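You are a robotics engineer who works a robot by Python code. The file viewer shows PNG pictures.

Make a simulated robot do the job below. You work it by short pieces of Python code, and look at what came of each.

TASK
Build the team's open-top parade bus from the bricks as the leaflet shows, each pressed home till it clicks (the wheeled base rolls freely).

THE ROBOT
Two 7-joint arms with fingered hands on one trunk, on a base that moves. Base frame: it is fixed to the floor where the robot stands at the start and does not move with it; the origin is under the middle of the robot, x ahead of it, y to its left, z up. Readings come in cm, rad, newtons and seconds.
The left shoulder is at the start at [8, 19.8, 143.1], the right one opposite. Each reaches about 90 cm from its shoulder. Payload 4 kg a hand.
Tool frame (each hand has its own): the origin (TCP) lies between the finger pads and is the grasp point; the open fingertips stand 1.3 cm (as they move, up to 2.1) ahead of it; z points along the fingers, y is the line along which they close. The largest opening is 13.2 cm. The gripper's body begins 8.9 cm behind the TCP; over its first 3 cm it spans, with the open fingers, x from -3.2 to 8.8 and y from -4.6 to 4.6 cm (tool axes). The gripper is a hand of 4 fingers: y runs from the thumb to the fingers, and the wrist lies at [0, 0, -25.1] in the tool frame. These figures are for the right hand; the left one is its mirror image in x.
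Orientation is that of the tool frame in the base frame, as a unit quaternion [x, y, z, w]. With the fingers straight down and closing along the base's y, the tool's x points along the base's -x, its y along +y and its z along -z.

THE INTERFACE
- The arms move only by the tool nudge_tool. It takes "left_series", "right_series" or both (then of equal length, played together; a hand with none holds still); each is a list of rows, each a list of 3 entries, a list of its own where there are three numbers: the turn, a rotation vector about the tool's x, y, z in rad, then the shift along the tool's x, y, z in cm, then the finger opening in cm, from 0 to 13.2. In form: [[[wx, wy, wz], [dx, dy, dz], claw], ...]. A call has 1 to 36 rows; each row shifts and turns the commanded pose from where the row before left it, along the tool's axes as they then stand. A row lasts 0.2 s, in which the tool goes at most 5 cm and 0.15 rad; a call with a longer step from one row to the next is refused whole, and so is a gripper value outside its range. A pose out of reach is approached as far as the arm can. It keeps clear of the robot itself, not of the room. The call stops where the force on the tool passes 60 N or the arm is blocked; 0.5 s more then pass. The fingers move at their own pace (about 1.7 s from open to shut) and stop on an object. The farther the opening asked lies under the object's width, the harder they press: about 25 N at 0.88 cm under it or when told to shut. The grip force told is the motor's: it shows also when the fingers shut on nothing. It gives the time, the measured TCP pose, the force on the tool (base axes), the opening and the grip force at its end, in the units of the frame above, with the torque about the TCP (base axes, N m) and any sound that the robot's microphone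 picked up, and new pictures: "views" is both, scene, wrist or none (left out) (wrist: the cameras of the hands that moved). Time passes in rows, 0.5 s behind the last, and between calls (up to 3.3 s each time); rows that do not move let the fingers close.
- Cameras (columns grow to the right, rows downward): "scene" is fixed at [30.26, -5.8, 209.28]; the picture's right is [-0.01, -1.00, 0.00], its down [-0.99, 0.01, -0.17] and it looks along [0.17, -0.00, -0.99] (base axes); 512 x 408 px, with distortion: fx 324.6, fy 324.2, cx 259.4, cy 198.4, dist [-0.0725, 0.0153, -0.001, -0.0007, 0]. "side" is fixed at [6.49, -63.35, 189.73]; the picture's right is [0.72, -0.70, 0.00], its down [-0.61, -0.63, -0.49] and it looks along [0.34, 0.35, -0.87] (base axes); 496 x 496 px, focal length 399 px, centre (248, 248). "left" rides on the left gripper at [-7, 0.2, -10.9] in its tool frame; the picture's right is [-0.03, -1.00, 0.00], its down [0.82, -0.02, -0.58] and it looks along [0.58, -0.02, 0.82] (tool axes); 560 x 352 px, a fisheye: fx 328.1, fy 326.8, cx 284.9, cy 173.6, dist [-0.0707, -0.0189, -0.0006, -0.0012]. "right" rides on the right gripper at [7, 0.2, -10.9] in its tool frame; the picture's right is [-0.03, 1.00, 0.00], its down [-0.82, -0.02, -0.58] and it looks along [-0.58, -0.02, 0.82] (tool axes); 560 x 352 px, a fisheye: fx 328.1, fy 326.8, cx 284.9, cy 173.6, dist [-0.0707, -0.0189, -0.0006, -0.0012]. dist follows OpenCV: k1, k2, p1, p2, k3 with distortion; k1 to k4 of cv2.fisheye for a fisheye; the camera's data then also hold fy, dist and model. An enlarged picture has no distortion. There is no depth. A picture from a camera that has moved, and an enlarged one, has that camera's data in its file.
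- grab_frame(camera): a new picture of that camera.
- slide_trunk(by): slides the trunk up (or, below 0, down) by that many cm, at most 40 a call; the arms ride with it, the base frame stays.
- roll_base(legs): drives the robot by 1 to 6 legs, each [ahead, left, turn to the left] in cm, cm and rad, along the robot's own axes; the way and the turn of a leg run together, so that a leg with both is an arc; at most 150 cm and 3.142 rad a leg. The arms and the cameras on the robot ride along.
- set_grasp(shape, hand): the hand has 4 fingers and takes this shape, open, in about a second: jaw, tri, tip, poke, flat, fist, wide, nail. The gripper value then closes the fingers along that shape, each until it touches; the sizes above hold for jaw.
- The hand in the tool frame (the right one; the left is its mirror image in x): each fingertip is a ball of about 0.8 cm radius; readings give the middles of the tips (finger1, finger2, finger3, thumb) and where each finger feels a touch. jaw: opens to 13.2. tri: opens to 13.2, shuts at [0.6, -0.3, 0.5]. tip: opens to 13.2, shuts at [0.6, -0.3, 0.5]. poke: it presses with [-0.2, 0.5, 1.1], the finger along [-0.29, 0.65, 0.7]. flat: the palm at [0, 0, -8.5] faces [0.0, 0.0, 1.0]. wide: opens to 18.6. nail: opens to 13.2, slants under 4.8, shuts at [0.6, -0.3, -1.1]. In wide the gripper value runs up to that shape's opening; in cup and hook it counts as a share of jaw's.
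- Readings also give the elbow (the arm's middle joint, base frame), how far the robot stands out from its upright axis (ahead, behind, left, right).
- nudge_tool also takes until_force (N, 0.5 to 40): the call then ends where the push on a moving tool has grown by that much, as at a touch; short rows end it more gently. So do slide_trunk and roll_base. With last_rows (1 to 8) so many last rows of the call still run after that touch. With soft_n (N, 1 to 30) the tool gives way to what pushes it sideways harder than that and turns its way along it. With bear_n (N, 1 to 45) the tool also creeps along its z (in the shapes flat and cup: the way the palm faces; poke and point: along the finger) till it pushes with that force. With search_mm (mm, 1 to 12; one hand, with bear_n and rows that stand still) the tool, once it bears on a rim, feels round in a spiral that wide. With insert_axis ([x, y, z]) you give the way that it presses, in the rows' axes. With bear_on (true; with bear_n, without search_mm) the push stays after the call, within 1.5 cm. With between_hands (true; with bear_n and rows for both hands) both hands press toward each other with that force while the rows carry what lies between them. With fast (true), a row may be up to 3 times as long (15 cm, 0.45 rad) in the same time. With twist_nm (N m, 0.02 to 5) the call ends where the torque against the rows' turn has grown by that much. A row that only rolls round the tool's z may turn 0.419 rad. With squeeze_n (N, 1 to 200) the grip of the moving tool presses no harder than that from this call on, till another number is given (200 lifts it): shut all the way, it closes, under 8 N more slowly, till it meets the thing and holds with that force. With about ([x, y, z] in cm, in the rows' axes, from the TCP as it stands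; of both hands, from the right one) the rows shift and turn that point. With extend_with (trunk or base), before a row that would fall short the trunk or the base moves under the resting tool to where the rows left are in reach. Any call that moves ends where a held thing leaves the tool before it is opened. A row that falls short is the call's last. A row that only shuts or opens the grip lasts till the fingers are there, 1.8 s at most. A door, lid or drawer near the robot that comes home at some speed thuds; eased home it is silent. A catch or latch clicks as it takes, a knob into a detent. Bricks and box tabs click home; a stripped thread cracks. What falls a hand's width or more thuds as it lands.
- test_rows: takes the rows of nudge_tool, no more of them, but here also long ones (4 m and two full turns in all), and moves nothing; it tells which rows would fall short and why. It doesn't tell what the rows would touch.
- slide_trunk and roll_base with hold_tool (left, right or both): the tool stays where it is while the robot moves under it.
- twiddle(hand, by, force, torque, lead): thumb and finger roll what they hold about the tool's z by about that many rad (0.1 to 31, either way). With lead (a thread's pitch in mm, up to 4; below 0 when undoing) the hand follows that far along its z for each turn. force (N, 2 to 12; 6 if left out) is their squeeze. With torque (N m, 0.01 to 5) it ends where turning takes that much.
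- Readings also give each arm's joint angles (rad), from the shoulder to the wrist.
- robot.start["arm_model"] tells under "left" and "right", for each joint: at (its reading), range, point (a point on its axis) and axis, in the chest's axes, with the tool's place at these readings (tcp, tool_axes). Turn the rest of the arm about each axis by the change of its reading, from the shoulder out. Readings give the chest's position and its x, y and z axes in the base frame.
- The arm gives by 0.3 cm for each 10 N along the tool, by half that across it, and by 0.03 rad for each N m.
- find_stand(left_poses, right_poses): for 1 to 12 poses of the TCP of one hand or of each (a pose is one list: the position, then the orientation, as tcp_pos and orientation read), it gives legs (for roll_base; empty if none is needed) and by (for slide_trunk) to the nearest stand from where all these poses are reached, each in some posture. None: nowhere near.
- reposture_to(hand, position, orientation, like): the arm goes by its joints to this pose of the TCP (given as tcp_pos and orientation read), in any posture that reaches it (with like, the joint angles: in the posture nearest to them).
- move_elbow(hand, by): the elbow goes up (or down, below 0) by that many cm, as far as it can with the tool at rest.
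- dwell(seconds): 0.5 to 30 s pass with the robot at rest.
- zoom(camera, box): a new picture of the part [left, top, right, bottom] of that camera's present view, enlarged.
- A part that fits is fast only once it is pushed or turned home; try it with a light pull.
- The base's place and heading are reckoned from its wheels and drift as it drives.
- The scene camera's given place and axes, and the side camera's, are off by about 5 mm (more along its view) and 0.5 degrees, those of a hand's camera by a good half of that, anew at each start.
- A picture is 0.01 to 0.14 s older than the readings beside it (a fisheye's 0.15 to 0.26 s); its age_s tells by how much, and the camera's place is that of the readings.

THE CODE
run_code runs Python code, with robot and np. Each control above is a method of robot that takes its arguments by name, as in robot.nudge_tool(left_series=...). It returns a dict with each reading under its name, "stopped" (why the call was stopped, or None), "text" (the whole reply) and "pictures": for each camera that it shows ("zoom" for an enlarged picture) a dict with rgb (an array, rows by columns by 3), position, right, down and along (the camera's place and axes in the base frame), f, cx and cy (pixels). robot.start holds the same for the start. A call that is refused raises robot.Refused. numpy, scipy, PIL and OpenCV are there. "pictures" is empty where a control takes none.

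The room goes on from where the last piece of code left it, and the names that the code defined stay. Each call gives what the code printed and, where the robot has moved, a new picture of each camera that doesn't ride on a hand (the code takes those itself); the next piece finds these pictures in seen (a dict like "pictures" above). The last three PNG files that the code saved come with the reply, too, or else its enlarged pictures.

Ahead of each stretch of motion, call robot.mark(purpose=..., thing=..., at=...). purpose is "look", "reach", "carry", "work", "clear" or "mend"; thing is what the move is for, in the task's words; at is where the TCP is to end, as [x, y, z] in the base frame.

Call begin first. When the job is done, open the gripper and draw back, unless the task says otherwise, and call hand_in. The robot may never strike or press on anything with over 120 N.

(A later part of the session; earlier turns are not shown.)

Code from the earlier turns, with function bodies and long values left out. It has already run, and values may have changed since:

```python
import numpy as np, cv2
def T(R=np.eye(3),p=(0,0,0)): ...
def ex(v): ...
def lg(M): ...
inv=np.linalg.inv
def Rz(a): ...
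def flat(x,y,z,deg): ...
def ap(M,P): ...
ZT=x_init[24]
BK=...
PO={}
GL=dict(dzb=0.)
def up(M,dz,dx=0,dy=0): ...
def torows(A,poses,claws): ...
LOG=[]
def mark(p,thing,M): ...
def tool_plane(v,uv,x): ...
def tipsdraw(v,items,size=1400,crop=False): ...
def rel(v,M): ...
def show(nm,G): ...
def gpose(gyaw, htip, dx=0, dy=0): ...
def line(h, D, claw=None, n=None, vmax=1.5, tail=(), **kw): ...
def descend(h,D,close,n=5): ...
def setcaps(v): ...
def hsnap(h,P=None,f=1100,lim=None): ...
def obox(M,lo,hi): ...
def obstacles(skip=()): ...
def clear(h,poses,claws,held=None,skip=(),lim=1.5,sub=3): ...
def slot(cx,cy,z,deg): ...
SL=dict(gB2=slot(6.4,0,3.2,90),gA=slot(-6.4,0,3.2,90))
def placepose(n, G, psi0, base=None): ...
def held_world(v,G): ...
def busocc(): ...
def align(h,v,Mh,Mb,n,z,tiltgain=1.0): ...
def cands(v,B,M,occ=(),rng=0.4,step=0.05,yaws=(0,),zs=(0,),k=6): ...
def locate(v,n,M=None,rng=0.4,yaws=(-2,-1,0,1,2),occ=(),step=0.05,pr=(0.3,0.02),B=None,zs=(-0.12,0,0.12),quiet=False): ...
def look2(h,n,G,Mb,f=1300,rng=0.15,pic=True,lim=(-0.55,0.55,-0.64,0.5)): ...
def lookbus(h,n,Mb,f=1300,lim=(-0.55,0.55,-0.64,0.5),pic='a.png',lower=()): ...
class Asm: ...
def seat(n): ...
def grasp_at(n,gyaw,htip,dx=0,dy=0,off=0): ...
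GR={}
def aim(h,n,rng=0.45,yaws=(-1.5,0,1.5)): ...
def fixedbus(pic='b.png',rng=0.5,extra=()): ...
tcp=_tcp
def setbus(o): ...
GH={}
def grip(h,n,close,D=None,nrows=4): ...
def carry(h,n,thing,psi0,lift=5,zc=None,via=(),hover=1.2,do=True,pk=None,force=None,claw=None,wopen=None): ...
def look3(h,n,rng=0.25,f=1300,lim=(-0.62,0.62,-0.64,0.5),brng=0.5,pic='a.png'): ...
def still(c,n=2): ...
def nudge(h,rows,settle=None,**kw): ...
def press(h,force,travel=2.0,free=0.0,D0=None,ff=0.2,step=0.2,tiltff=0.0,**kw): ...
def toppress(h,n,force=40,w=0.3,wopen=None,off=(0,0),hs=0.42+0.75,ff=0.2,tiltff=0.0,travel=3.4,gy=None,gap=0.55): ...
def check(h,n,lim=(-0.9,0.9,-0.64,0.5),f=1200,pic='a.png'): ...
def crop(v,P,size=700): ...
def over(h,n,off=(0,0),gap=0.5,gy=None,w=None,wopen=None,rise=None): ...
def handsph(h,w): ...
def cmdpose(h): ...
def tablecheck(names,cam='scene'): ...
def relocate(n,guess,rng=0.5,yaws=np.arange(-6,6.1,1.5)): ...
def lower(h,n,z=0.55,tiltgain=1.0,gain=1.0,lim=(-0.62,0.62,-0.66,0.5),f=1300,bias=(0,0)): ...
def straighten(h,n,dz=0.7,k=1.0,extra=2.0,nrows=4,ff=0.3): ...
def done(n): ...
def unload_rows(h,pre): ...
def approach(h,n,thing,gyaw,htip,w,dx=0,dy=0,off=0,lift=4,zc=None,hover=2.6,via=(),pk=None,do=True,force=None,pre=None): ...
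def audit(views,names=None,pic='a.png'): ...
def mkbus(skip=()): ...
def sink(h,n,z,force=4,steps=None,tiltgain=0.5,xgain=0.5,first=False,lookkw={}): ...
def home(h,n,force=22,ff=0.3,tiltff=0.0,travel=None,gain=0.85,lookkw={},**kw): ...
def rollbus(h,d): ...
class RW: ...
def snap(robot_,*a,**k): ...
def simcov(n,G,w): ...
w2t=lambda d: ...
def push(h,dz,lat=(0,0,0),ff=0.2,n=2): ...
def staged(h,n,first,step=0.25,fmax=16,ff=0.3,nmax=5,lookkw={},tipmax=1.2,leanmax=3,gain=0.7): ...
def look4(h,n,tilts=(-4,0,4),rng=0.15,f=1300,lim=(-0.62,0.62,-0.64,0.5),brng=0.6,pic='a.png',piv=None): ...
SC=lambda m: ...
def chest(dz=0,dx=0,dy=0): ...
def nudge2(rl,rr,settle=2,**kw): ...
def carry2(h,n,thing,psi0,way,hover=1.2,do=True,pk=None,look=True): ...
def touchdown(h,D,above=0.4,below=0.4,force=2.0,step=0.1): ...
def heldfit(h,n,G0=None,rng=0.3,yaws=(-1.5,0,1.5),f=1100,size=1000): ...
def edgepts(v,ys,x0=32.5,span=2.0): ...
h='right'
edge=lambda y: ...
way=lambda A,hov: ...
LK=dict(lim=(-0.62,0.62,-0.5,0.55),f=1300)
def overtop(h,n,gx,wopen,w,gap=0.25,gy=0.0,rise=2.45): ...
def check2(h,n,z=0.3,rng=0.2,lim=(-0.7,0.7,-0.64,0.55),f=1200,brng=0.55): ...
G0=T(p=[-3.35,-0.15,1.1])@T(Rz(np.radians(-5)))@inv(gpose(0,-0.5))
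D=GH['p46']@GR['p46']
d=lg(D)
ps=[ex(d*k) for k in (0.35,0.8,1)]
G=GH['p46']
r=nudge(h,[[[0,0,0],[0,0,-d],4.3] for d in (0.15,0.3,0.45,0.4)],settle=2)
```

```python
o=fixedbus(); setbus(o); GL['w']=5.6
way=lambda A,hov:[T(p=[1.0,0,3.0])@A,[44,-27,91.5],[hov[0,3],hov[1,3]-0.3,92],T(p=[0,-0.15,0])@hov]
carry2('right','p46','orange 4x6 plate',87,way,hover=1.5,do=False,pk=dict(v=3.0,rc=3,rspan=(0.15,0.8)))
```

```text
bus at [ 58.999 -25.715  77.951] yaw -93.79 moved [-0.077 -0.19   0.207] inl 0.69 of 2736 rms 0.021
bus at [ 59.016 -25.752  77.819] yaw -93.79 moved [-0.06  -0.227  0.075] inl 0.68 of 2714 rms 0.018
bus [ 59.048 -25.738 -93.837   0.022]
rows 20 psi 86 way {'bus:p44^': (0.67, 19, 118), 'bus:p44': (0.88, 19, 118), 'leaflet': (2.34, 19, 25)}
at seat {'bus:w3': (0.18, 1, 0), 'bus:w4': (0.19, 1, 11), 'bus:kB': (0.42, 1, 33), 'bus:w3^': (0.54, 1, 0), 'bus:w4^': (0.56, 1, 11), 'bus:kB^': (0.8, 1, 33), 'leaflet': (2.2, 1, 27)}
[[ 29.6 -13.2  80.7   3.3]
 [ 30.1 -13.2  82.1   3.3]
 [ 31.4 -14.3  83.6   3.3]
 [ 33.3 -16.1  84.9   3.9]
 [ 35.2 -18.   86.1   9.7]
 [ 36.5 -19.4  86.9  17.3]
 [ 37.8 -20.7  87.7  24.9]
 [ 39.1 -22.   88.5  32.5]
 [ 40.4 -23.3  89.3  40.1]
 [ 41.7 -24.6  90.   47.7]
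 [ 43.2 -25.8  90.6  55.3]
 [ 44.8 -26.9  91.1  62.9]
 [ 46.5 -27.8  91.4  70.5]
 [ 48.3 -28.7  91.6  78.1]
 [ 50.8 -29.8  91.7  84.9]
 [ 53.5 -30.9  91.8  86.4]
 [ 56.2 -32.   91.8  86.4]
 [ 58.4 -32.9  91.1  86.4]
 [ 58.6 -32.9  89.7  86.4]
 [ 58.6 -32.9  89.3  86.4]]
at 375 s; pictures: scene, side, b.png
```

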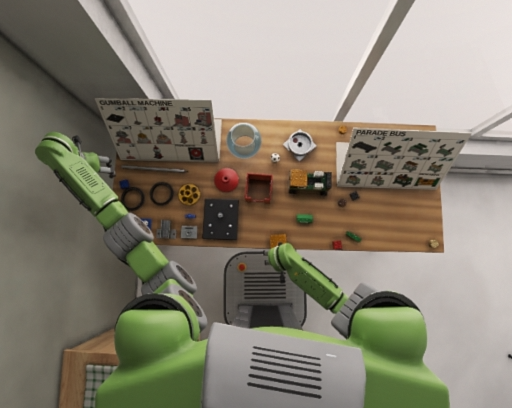

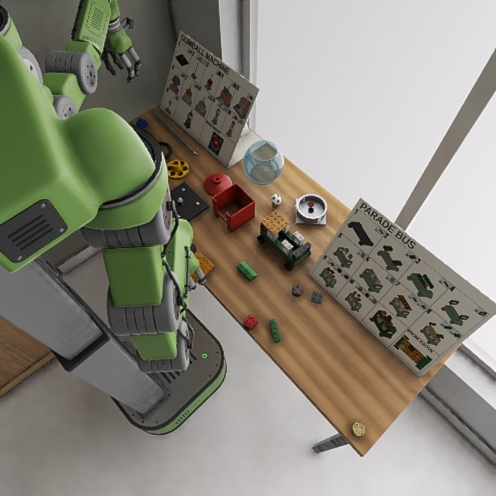

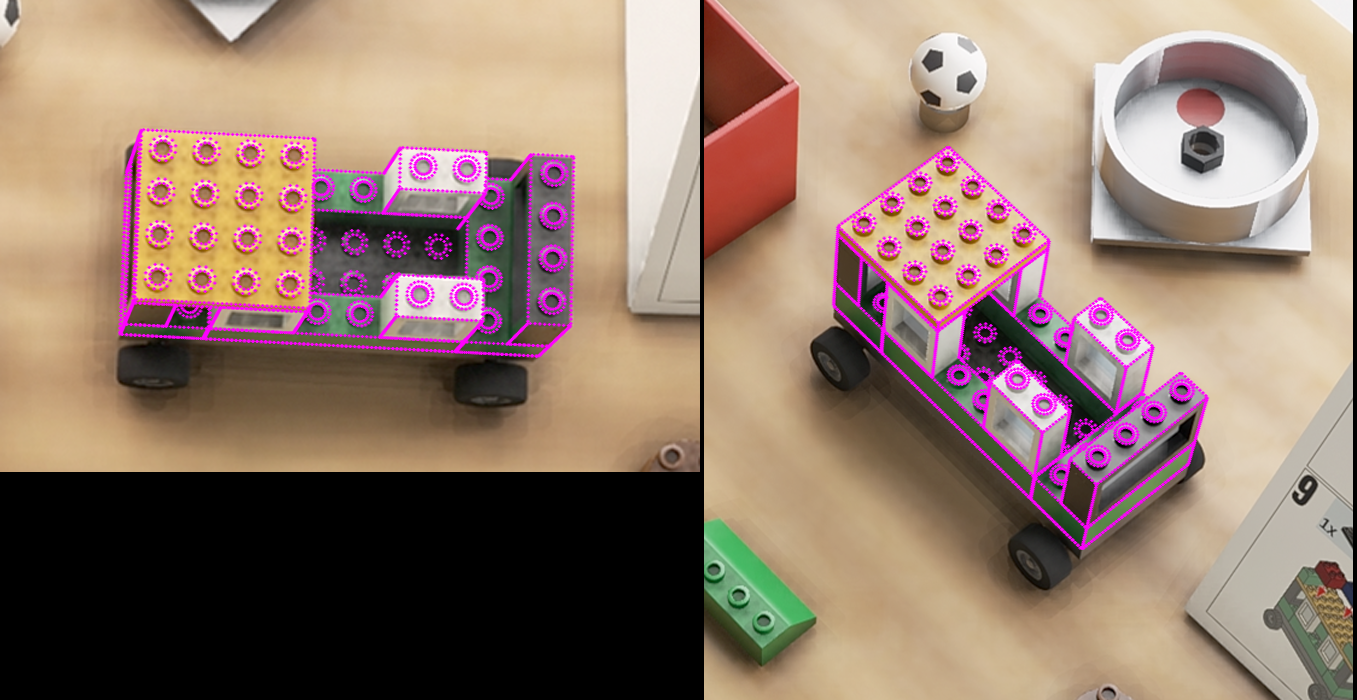

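```python
r=carry2('right','p46','orange 4x6 plate',87,way,hover=1.5,pk=dict(v=3.0,rc=3,rspan=(0.15,0.8)))
assert not r['stopped']
_=look3('right','p46',rng=0.25,brng=0.6,**LK)
```

```text
rows 20 psi 86 way {'bus:p44^': (0.67, 19, 118), 'bus:p44': (0.88, 19, 118), 'leaflet': (2.34, 19, 25)}
at seat {'bus:w3': (0.18, 1, 0), 'bus:w4': (0.19, 1, 11), 'bus:kB': (0.42, 1, 33), 'bus:w3^': (0.54, 1, 0), 'bus:w4^': (0.56, 1, 11), 'bus:kB^': (0.8, 1, 33), 'leaflet': (2.2, 1, 27)}
t 379.7 right [ 58.46 -33.09  89.22] psi 86.03 tilt [-0.24  0.09] F [0.2, 0.3, 0.2] Tq [-0.04, -0.06, 0.01] w 4.64 g 0.1  
    left_mean force: [0.03, 0.16, -0.3] | right_mean force: [-0.03, 0.31, -0.03] | right_touch: [-, [-1.76, 3.17, 0.58], [-1.71, -3.22, 0.62], -] | right joints allow a turn about the tool's z of: [3.84, -2.269]
[[1.82, 2.92, 0.49], [-1.72, 3.66, 0.54], [-1.84, -3.55, 0.56], [1.81, -2.91, 0.57]] None
p46 at [ 58.664 -29.24   88.08 ] yaw 86.06 moved [-0.017 -0.003 -0.026] inl 0.79 of 743 rms 0.007
bus at [ 58.985 -25.881  77.756] yaw -93.73 moved [-0.062 -0.143  0.013] inl 0.70 of 633 rms 0.007
held [-3.805  0.012  1.092] yaw -0.13 tilt [-0.04  0.88]
>>> in slot frame [-0.183  0.069  1.36 ] [ 0.33  0.91 -0.2 ]  bus tilt [ 0.18 -0.06]
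at 380 s; pictures: scene, side, a.png
```

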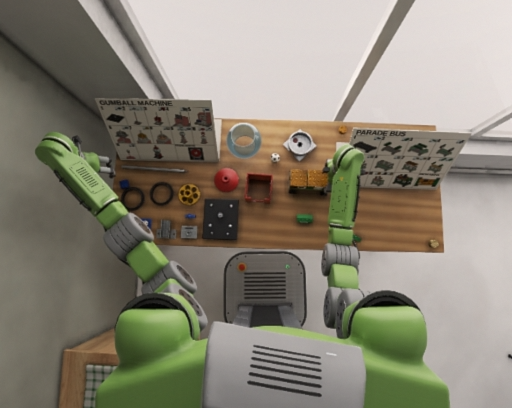

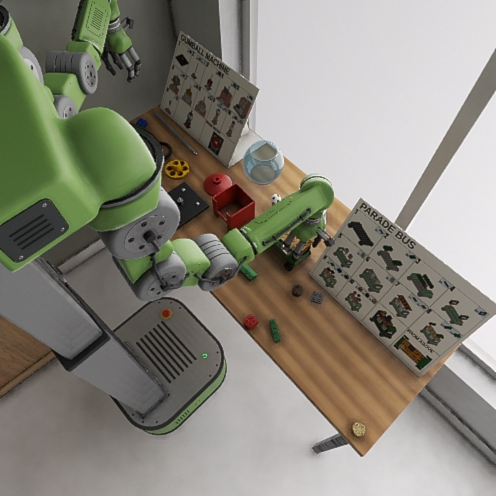

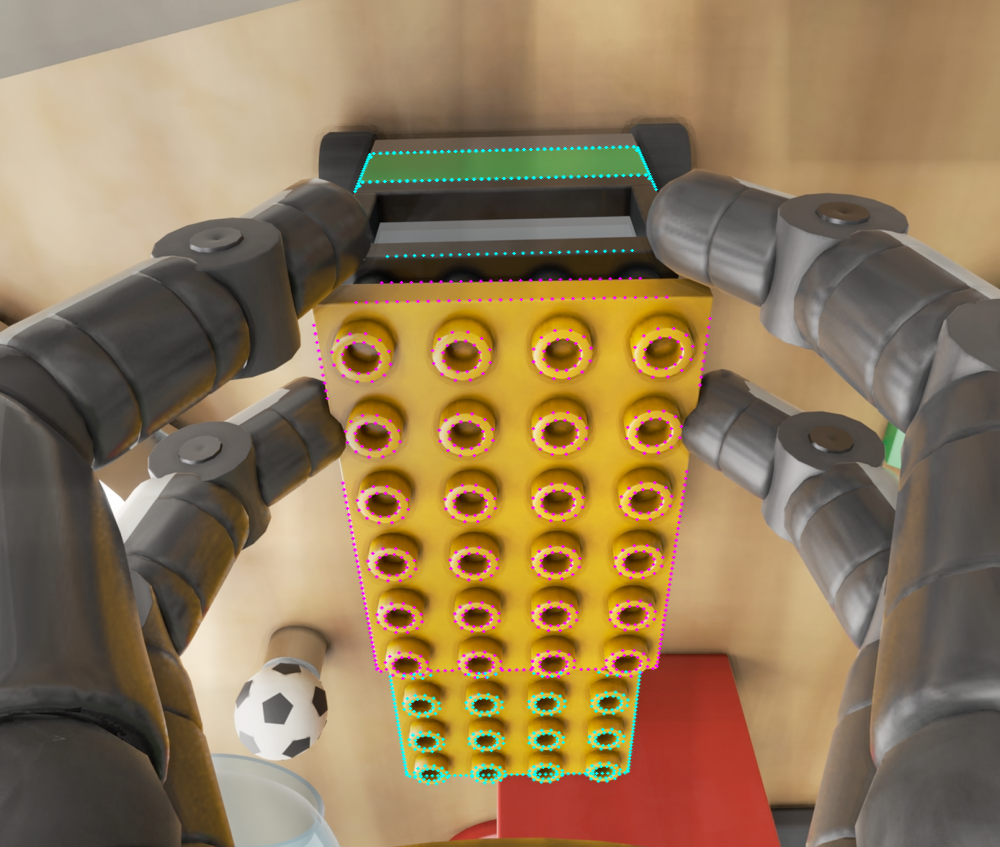

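```python
_=lower('right','p46',z=0.56,gain=0.9,tiltgain=0.9,bias=(-0.11,0),**LK)
```

```text
move [-0.05  -0.074  0.854  0.005 -0.014 -0.003]
t 380.8 right [ 58.55 -32.95  88.25] psi 86.76 tilt [ 0.06 -0.89] F [-0.3, 0.1, 0.2] Tq [0.0, 0.03, -0.01] w 4.64 g 0.0  
    left_mean force: [0.14, -0.02, -0.97] | right_mean force: [-0.01, -0.04, 0.02] | right_touch: [-, [-1.82, 3.25, 0.57], [-1.79, -3.21, 0.58], -] | right joints allow a turn about the tool's z of: [3.84, -2.269]
p46 at [ 58.719 -29.083  87.268] yaw 86.52 moved [-0.    -0.002 -0.002] inl 0.80 of 743 rms 0.007
bus at [ 59.021 -25.782  77.767] yaw -93.77 moved [-0.026 -0.044  0.024] inl 0.69 of 710 rms 0.008
held [-3.804  0.012  1.094] yaw -0.13 tilt [-0.04  0.97]
>>> in slot frame [-0.107  0.08   0.543] [-0.12  0.15  0.29]  bus tilt [0.03 0.04]
at 381 s; pictures: scene, side, a.png
```

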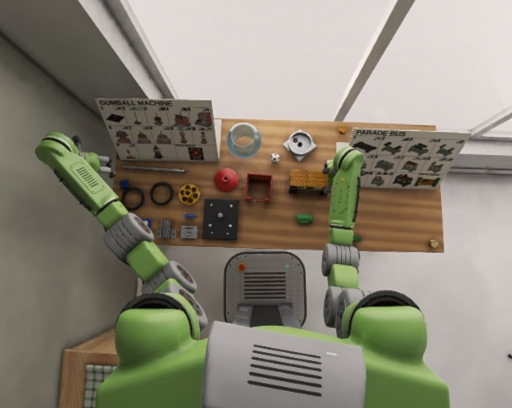

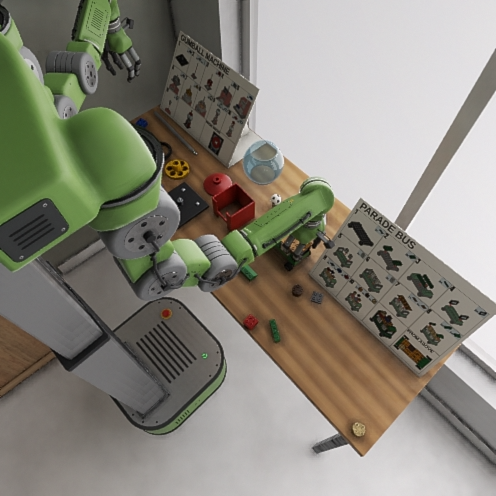

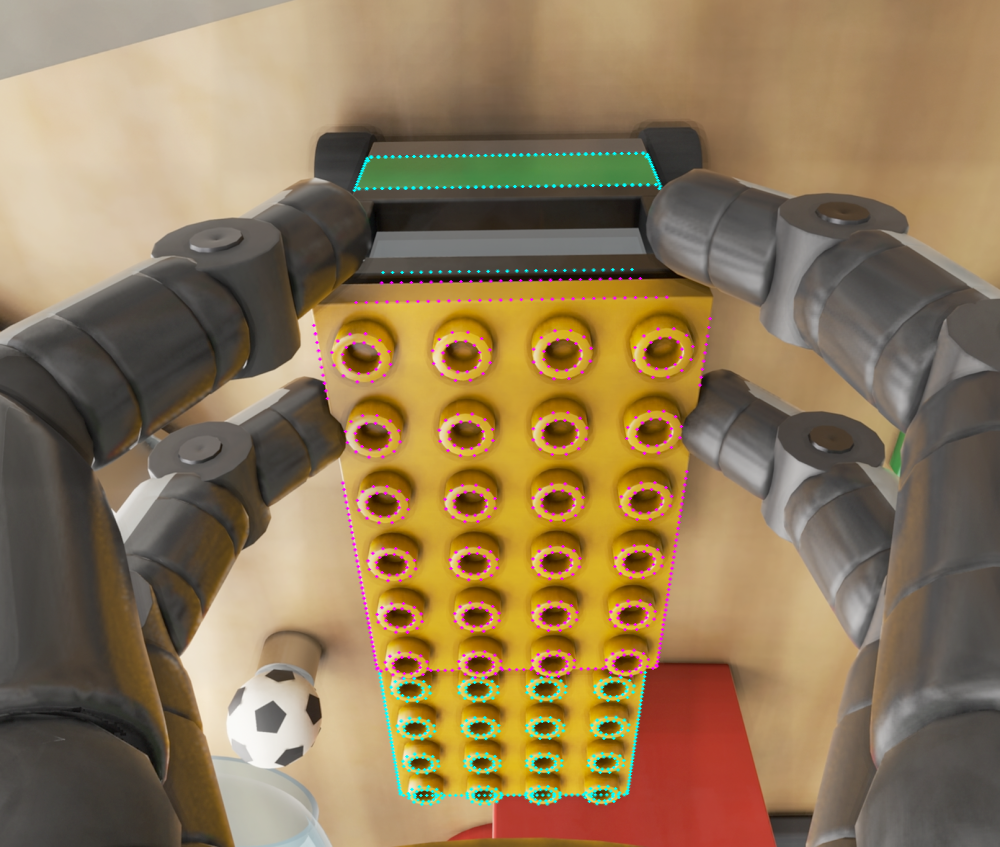

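```python
staged('right','p46',0.45,nmax=1,ff=0.0,gain=0.85,lookkw=LK)
```

```text
t 382.0 right [ 58.66 -32.89  88.09] psi 86.68 tilt [ 0.29 -1.14] F [-3.7, 0.1, 5.0] Tq [0.13, 0.06, 0.05] w 4.64 g 0.1  
    left_mean force: [-0.17, 0.06, -0.05] | right_mean force: [-2.72, 0.35, 5.33] | right_touch: [-, [-1.75, 3.22, 0.63], [-1.75, -3.14, 0.59], -] | right joints allow a turn about the tool's z of: [3.84, -2.269]
p46 at [ 58.713 -28.955  87.118] yaw 86.47 moved [-0.029  0.003  0.079] inl 0.80 of 745 rms 0.007
bus at [ 58.899 -25.744  77.815] yaw -93.63 moved [-0.149 -0.006  0.071] inl 0.69 of 710 rms 0.008
held [-3.806  0.041  1.015] yaw -0.23 tilt [0.05 0.86]
>>> in slot frame [-0.    -0.003  0.349] [-0.1  -0.07  0.1 ]  bus tilt [-0.09  0.1 ]
no click
at 382 s; pictures: scene, side, a.png
```

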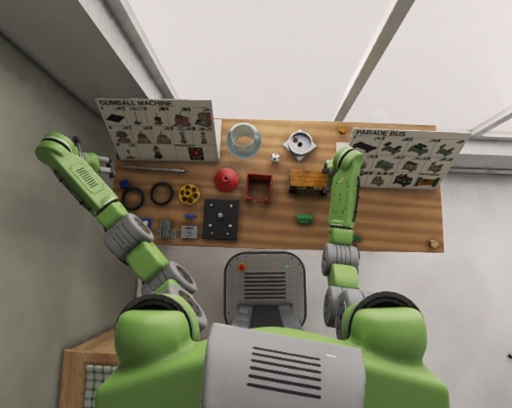

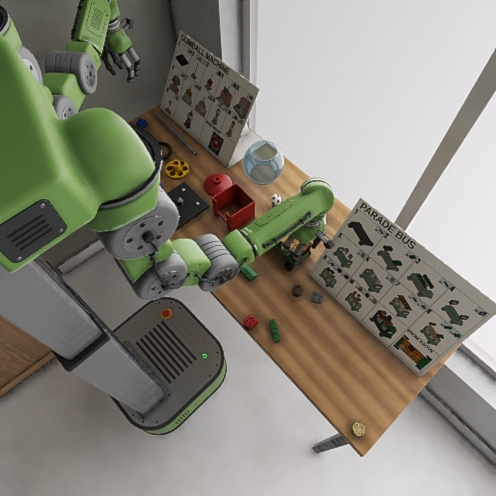

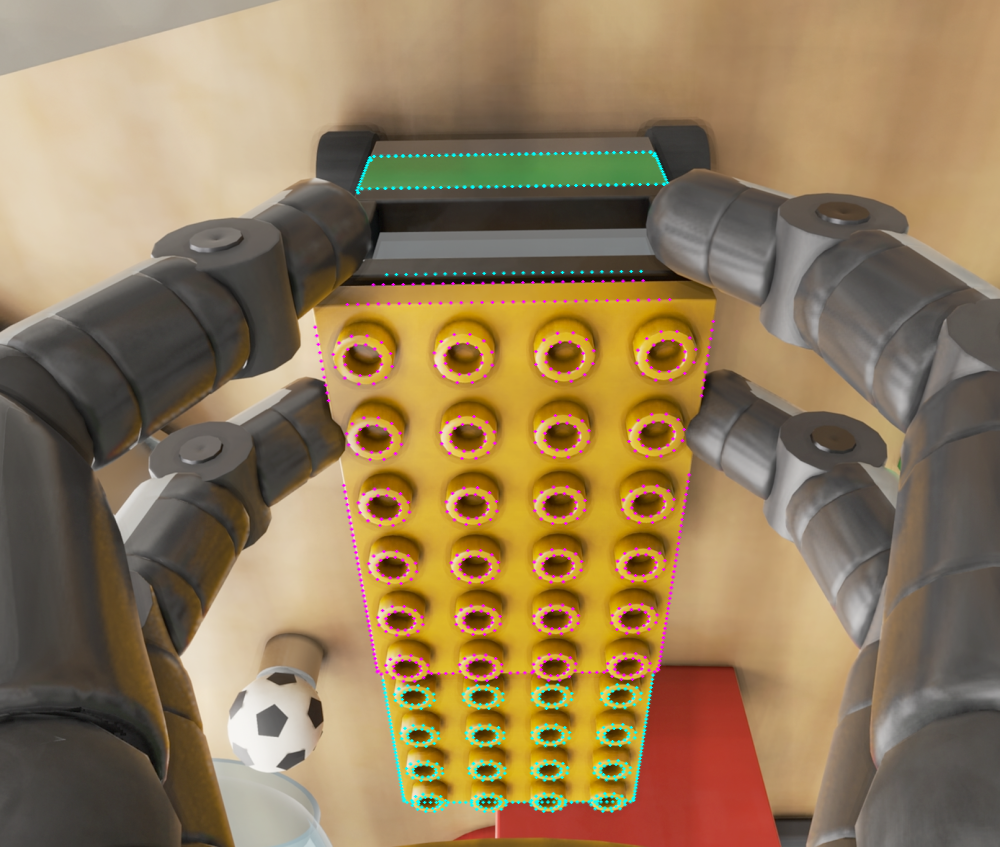

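```python
def overtop(h,n,gx,wopen,w,gap=0.25,gy=0.0,rise=2.45,wait=2):
    v,Mh,Mb=GL['look']; G=rel(v,Mh); Gb=rel(v,Mb); top=G[2,3]-BK[n].h-0.42
    lev=np.cross([0,0,-1.],Gb[:3,2]); lev[2]=0
    sh=np.array([G[0,3]-gx,G[1,3]-gy]); zup=min(0,top-rise); zend=top-1.62-gap
    P=lambda a,z:ex(np.r_[0,0,0,lev*a])@T(p=[*(sh*a),z])
    ps=[P(0,zup*0.3),P(0.15,zup*0.75),P(0.7,zup),P(1,zup),P(1,zup),P(1,(zup+zend)/2),P(1,zend)]
    r=nudge(h,unload_rows(h,wopen)+still(wopen,wait),settle=0); print(r[h+'_fingertips']); assert not r['stopped']
    r=nudge(h,torows(np.eye(4),ps,[wopen]*4+[w]*3)); print(r[h+'_fingertips']); return r
r=overtop(h,'p46',-2.27,7.3,3.1)
check2(h,'p46',lim=(-0.62,0.62,-0.6,0.55))
```

```text
t 385.4 right [ 58.63 -32.93  88.1 ] psi 86.52 tilt [ 0.22 -0.9 ] F [-0.5, -0.2, -0.2] Tq [0.0, 0.01, 0.02] w 7.23 g 0.1  
    left_mean force: [-0.03, -0.2, 0.08] | right_mean force: [-0.47, 0.27, 0.02] | right joints allow a turn about the tool's z of: [3.84, -2.269]
[[1.77, 4.42, 0.49], [-1.77, 4.28, 0.5], [-1.71, -4.39, 0.47], [1.87, -4.44, 0.49]]
t 388.7 right [ 58.65 -31.31  90.01] psi 86.60 tilt [ 0.32 -0.01] F [1.5, 0.0, 0.5] Tq [-0.06, 0.0, 0.03] w 3.05 g 0.1  
    left_mean force: [0.55, 0.11, -0.11] | right_mean force: [0.26, 0.11, -0.16] | right joints allow a turn about the tool's z of: [3.84, -2.269]
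[[1.8, 2.34, 0.55], [-1.74, 2.26, 0.49], [-1.84, -2.36, 0.49], [1.78, -2.41, 0.47]]
bus at [ 59.045 -25.881  77.79 ] yaw -93.49 moved [-0.003 -0.143  0.047] inl 0.71 of 811 rms 0.007
p46 at [ 58.842 -29.069  87.081] yaw 86.55 moved [-0.001  0.01   0.032] inl 0.72 of 581 rms 0.008
in hand frame [-2.233 -0.051  2.912] yaw -0.05 tilt [ 0.14 -0.12]
>>> in slot frame [0.01  0.001 0.332] [-0.16 -0.17  0.04]  bus tilt [0.05 0.02]
at 389 s; pictures: scene, side, a.png
```

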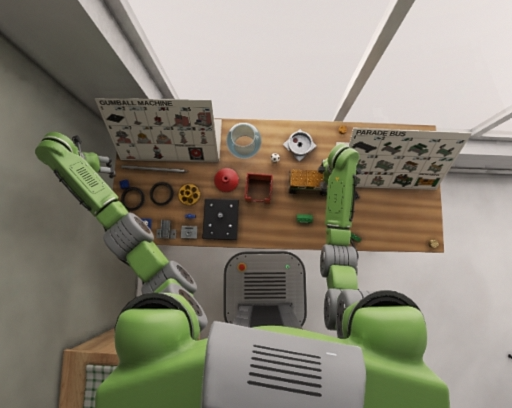

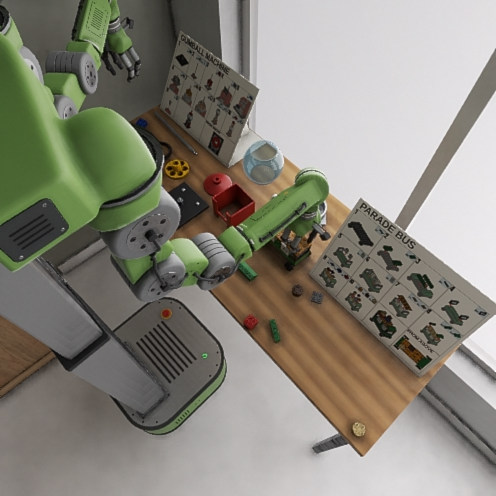

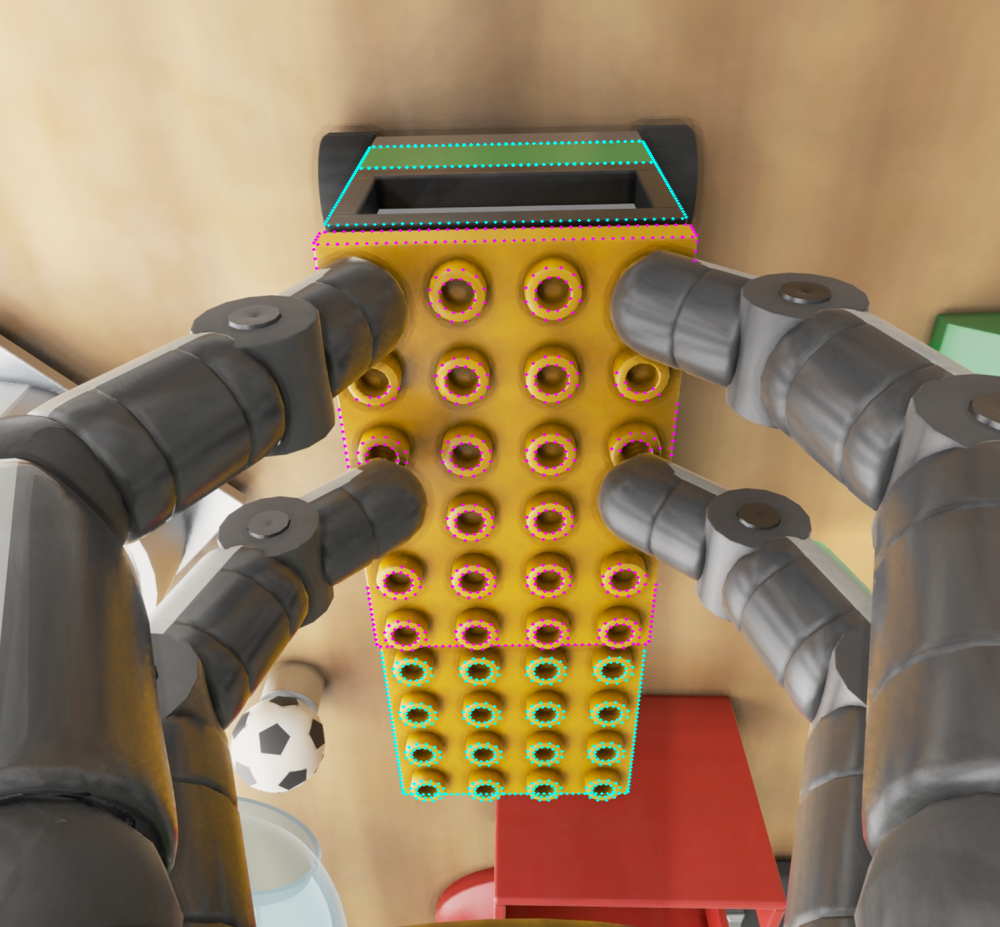

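```python
r=press(h,29,travel=2.5,free=0.25,ff=0.2)
check2(h,'p46',z=0.1,brng=0.4,lim=(-0.62,0.62,-0.6,0.55)); print(GL['click'])
```

```text
t 391.5 right [ 58.91 -31.2   89.69] psi 86.68 tilt [ 0.4  -0.09] F [0.8, 0.5, 4.6] Tq [0.05, -0.12, 0.01] w 3.05 g 0.0 STOP stopped in row 11 (right hand): the force on the tool changed by as much as was asked; the commanded pose now lies on the row's line, as far along as the tool got
    right_touch: [-, -, [-1.76, -2.33, 1.48], -] | right joints allow a turn about the tool's z of: [3.84, -2.269] | stopped in row 11 (right hand): the force on the tool changed by as much as was asked; the commanded pose now lies on the row's line, as far along as the tool got
[[1.8, 2.26, 0.5], [-1.81, 2.38, 0.59], [-1.76, -2.39, 0.58], [1.78, -2.41, 0.47]]
bus at [ 59.027 -25.752  77.785] yaw -93.63 moved [-0.021 -0.014  0.041] inl 0.73 of 752 rms 0.007
p46 at [ 58.822 -28.926  86.761] yaw 86.42 moved [ 0.005  0.017 -0.084] inl 0.72 of 580 rms 0.008
in hand frame [-2.284  0.083  2.799] yaw -0.08 tilt [-0.12 -0.07]
>>> in slot frame [ 0.017 -0.003  0.015] [-0.55 -0.02  0.05]  bus tilt [ 0.04 -0.02]
False
at 392 s; pictures: scene, side, a.png
```

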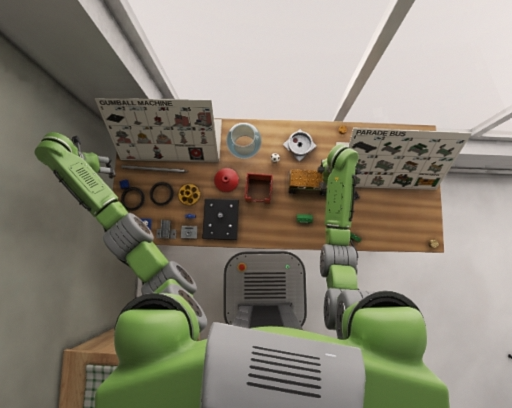

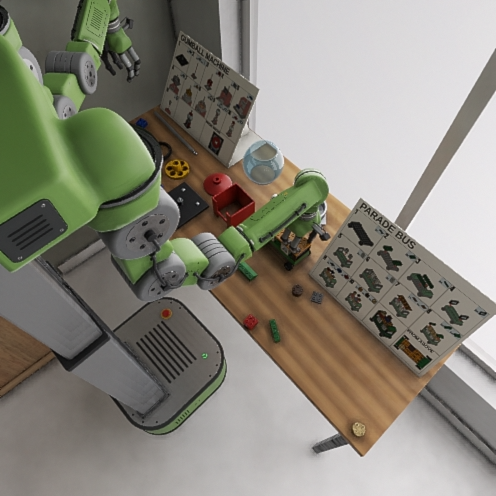

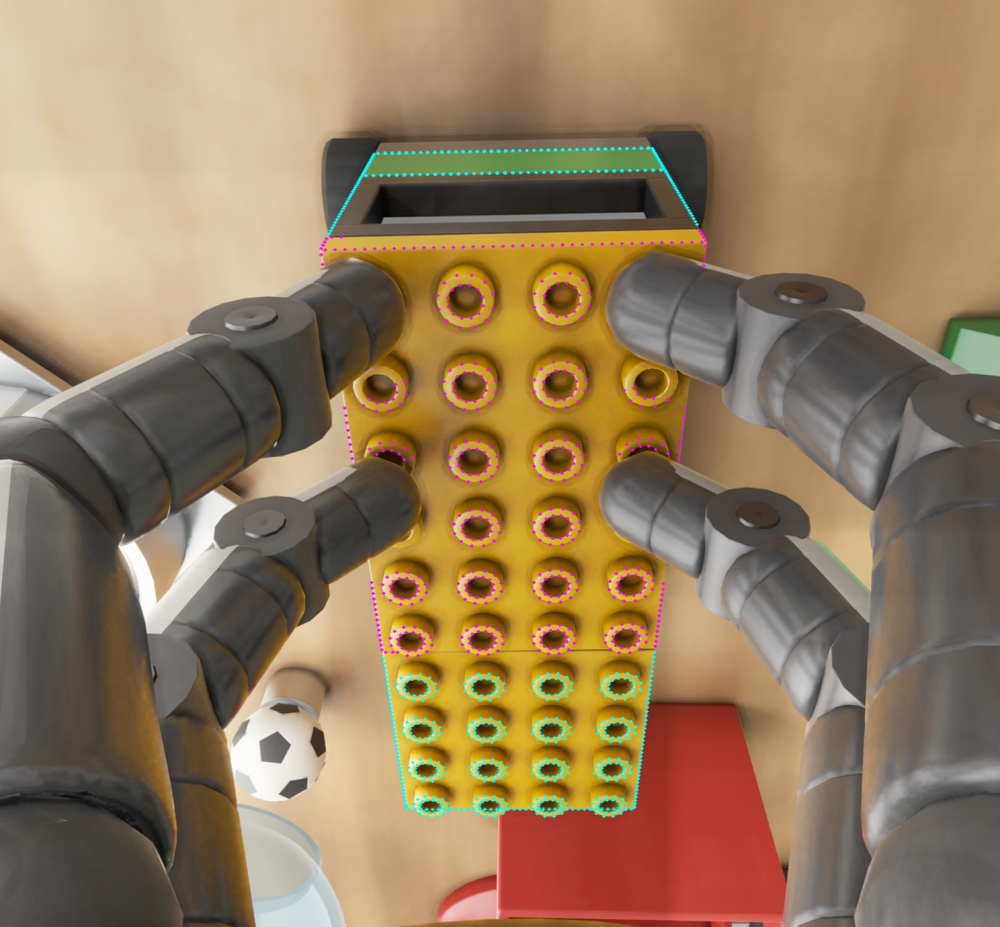

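```python
print(LOG[-1][-400:])
r,ck,F=push(h,1.45,ff=0.2,n=5); print(ck,F)
check2(h,'p46',z=0.0,brng=0.4,lim=(-0.62,0.62,-0.6,0.55))
```

```text
avel left (down, up): [-83.9, 0.1]
robot x, y, heading: [9.04, -7.63, -0.003]
stands out: [58.3, 27.5, 63.3, 32.9]
chest position: [9.51, -7.74, 142.97]
chest axes: [[1.0, -0.0004, -0.0026], [0.0004, 1.0, -0.0009], [0.0026, 0.0009, 1.0]]
stopped in row 11 (right hand): the force on the tool changed by as much as was asked; the commanded pose now lies on the row's line, as far along as the tool got
t 393.7 right [ 58.79 -31.22  89.15] psi 86.59 tilt [1.56 0.52] F [1.5, 0.5, 23.4] Tq [-0.18, -0.21, -0.05] w 2.81 g 0.0  
    left_mean force: [0.26, -0.21, -0.41] | right_mean force: [1.41, 0.07, 22.26] | right_touch: [[1.56, 2.07, 1.09], [-1.68, 2.16, 1.09], [-1.78, -1.86, 1.27], [1.51, -2.03, 1.24]] | right joints allow a turn about the tool's z of: [3.665, -2.269] | heard: click
True 22.26
bus at [ 59.151 -25.661  77.899] yaw -93.61 moved [0.104 0.077 0.156] inl 0.71 of 765 rms 0.008
p46 at [ 58.93  -28.839  86.841] yaw 86.41 moved [ 0.002  0.019 -0.016] inl 0.72 of 532 rms 0.008
in hand frame [-2.34   0.175  2.329] yaw -0.24 tilt [ 1.5  -0.72]
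>>> in slot frame [ 0.019 -0.002 -0.019] [ 0.03 -0.12  0.03]  bus tilt [0.16 0.02]
at 394 s; pictures: scene, side, a.png
```

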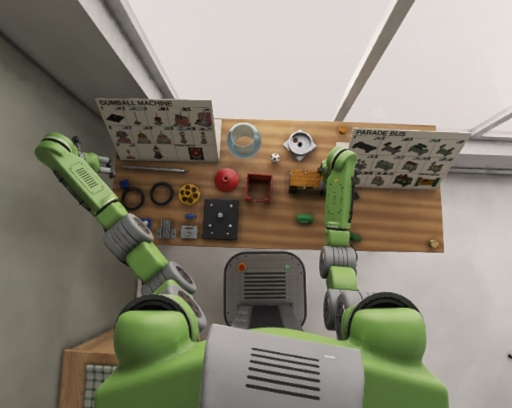

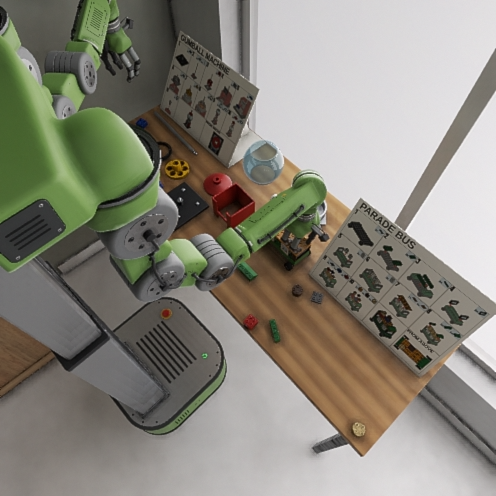

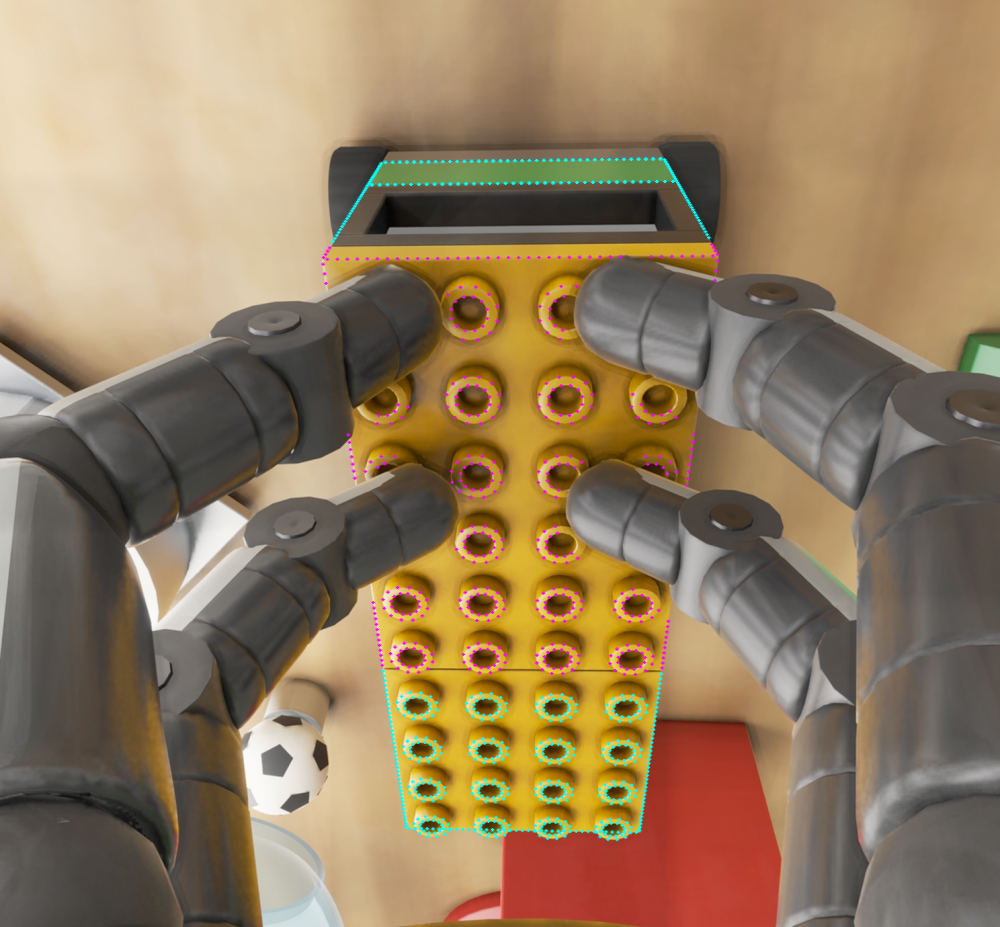

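```python
done('p46'); PO['base']=flat(59.0,-25.75,ZT,-93.65)
SL['g14']=slot(-7.2,0,9.6,90); SL['slope']=slot(6.4,0,9.6,-90)
tablecheck(['g14','red'])
print(BK['g14'].nx,BK['g14'].ny,BK['slope'].nx,BK['slope'].ny)
D=approach('right','g14','green 1x4 brick',180,1.85,2.9,lift=3.5,zc=88,via=[[48,-37,92]],do=False)
```

```text
g14 at [ 36.838 -43.184  77.742] yaw -121.27 moved [ 0.005  0.003 -0.002] inl 0.62 of 341 rms 0.018
red at [ 33.409 -36.323  77.753] yaw -83.93 moved [-0.289  0.192  0.01 ] inl 0.21 of 341 rms 0.026
4 1 4 2
rows 12 psi 59 way {'bus:p46^': (0.29, 0, 11), 'bus:p46': (0.71, 0, 11), 'bus:w4^': (0.93, 0, 11), 'bus:kB^': (0.96, 0, 33)}
at grasp {}
at 394 s; pictures: scene, side, b.png
```

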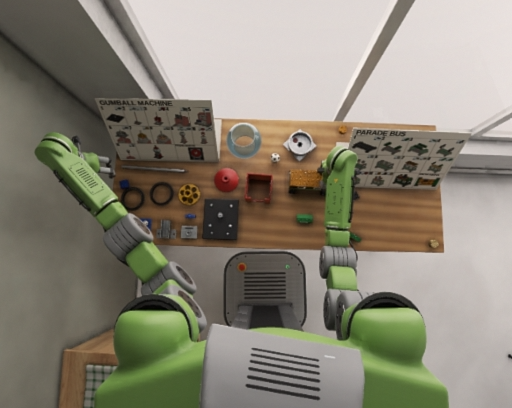

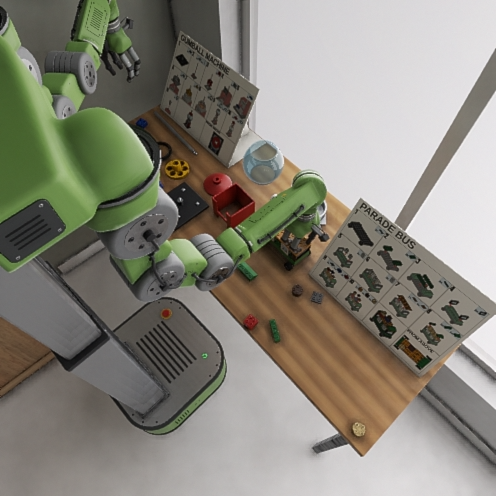

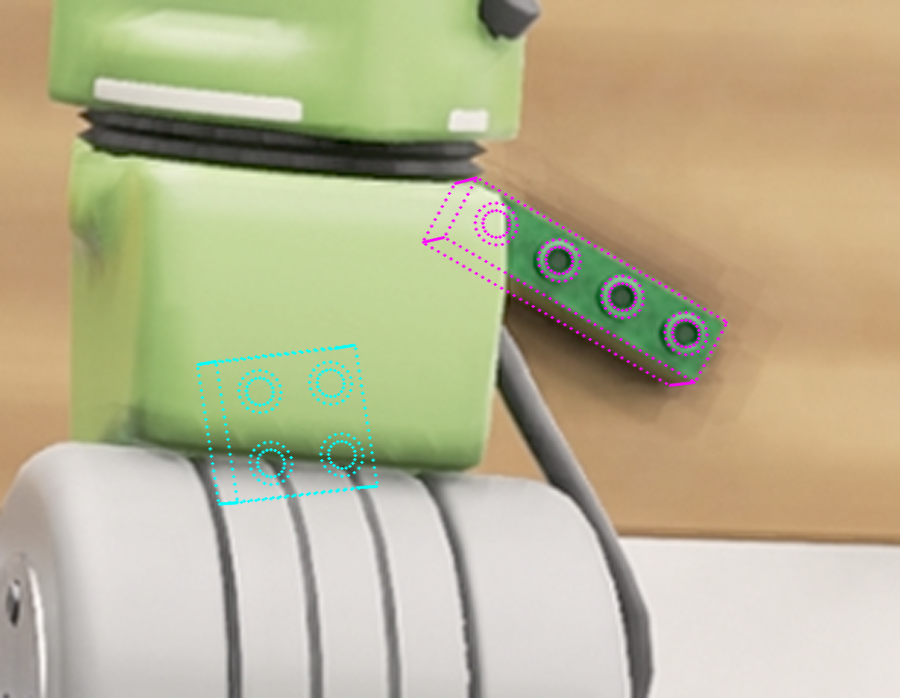

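```python
D=approach('right','g14','green 1x4 brick',180,1.85,3.1,lift=4.8,zc=88,via=[[48,-37,93]],pk=dict(rc=2.2))
```

```text
rows 13 psi 59 way {'bus:p46^': (0.24, 0, 11), 'bus:p46': (0.66, 0, 11), 'bus:w4^': (0.88, 0, 11), 'bus:kB^': (0.91, 0, 33)}
at grasp {}
t 397.0 right [ 36.59 -43.26  83.18] psi 58.67 tilt [-1.49  0.08] F [-0.8, 0.2, 0.8] Tq [0.01, -0.01, 0.0] w 3.05 g 0.1  
    left_mean force: [-0.11, 0.2, 0.29] | right_mean force: [-0.09, -0.36, -0.02] | right joints allow a turn about the tool's z of: [3.665, -2.269]
g14 at [ 36.816 -43.199  77.832] yaw -121.14 moved [-0.017 -0.011  0.088] inl 0.74 of 298 rms 0.008
brick [-0.214 -0.422  5.361] yaw -179.88 tilt [0.84 0.17]
to go [-0.207 -0.387  3.011  0.015 -0.003 -0.002]
at 397 s; pictures: scene, side, a.png
```

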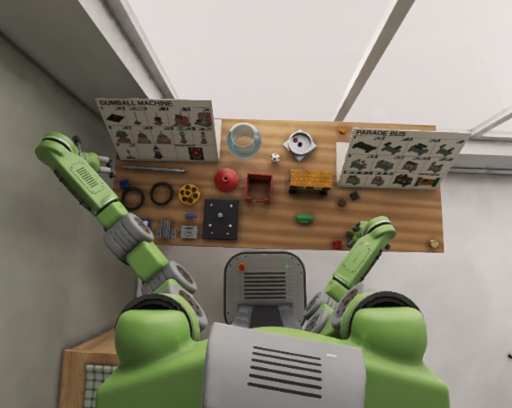

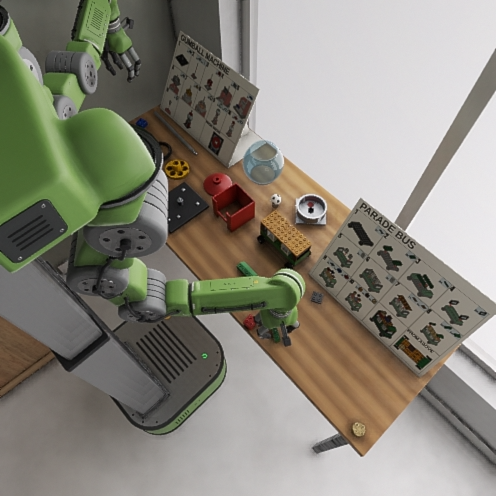

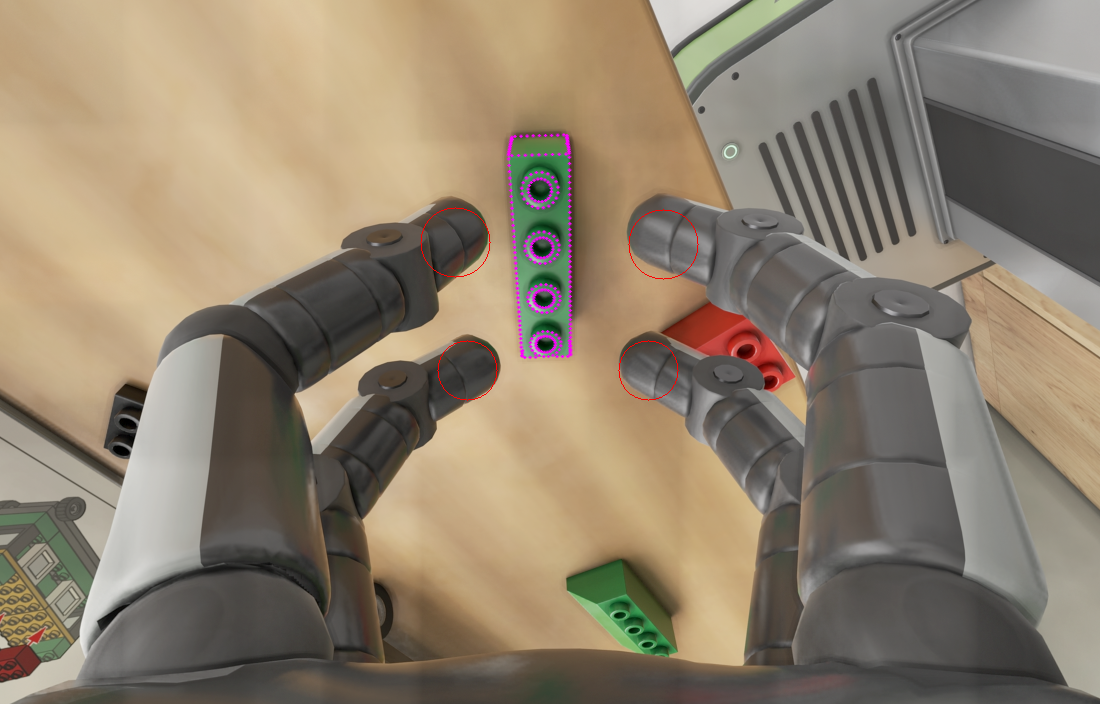

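```python
GL['D']=GL['D']@T(p=[-0.15,0,0]); v=grip('right','g14',0.45)
o=fixedbus(); setbus(o); GL['w']=1.0
way=lambda A,hov:[up(A,5),[48,-27,92.5],[hov[0,3],hov[1,3],93.2],hov]
carry2('right','g14','green 1x4 brick',-4,way,hover=1.2,do=False,pk=dict(v=3.6,rc=3,rspan=(0.15,0.8)))
```

```text
t 399.5 right [ 37.04 -43.15  80.11] psi 58.67 tilt [-0.47  0.13] F [0.3, 0.3, 0.1] Tq [0.01, -0.02, 0.02] w 1.31 g 25.1  
    left_mean force: [-0.18, 0.0, -0.05] | right_mean force: [-0.01, 0.12, 0.09] | right_touch: [[1.82, 0.83, 0.3], [-1.8, 0.75, 0.34], [-1.85, -0.7, 0.4], [1.9, -0.74, 0.43]] | right joints allow a turn about the tool's z of: [3.665, -2.269]
[[1.79, 1.39, 0.42], [-1.85, 1.35, 0.45], [-1.76, -1.28, 0.4], [1.88, -1.11, 0.42]]
g14 at [ 36.824 -43.254  78.014] yaw -122.53 moved [-0.192 -0.177  0.204] inl 0.76 of 254 rms 0.008
held [0.252 0.074 2.148] yaw 178.76 tilt [0.46 0.51]
bus at [ 59.02  -25.712  78.019] yaw -93.66 moved [0.02  0.038 0.276] inl 0.70 of 2469 rms 0.020
bus at [ 59.02  -25.799  77.897] yaw -93.66 moved [ 0.02  -0.049  0.153] inl 0.71 of 2554 rms 0.016
bus [ 59.085 -25.75  -93.661   0.013]
rows 17 psi -2 way {'bus:p44^': (0.78, 16, 62)}
at seat {'bus:p44^': (0.17, 1, 0), 'bus:p44': (0.59, 1, 0)}
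[[ 37.  -43.2  80.6  58.7]
 [ 37.  -43.2  82.   58.7]
 [ 37.3 -42.8  84.3  58.7]
 [ 38.8 -40.6  86.1  58.1]
 [ 40.5 -38.1  87.4  52.1]
 [ 41.9 -36.   88.4  44.6]
 [ 43.3 -33.9  89.3  37.1]
 [ 44.7 -31.8  90.3  29.5]
 [ 46.2 -29.8  91.2  22. ]
 [ 47.9 -27.8  91.9  14.5]
 [ 49.8 -26.   92.4   7. ]
 [ 52.1 -24.1  92.7  -0.3]
 [ 55.  -22.1  92.9  -2.4]
 [ 57.7 -20.2  92.9  -2.4]
 [ 59.5 -18.9  92.4  -2.4]
 [ 59.8 -18.7  91.2  -2.4]
 [ 59.8 -18.7  90.7  -2.4]]
at 400 s; pictures: scene, side, a.png, b.png
```

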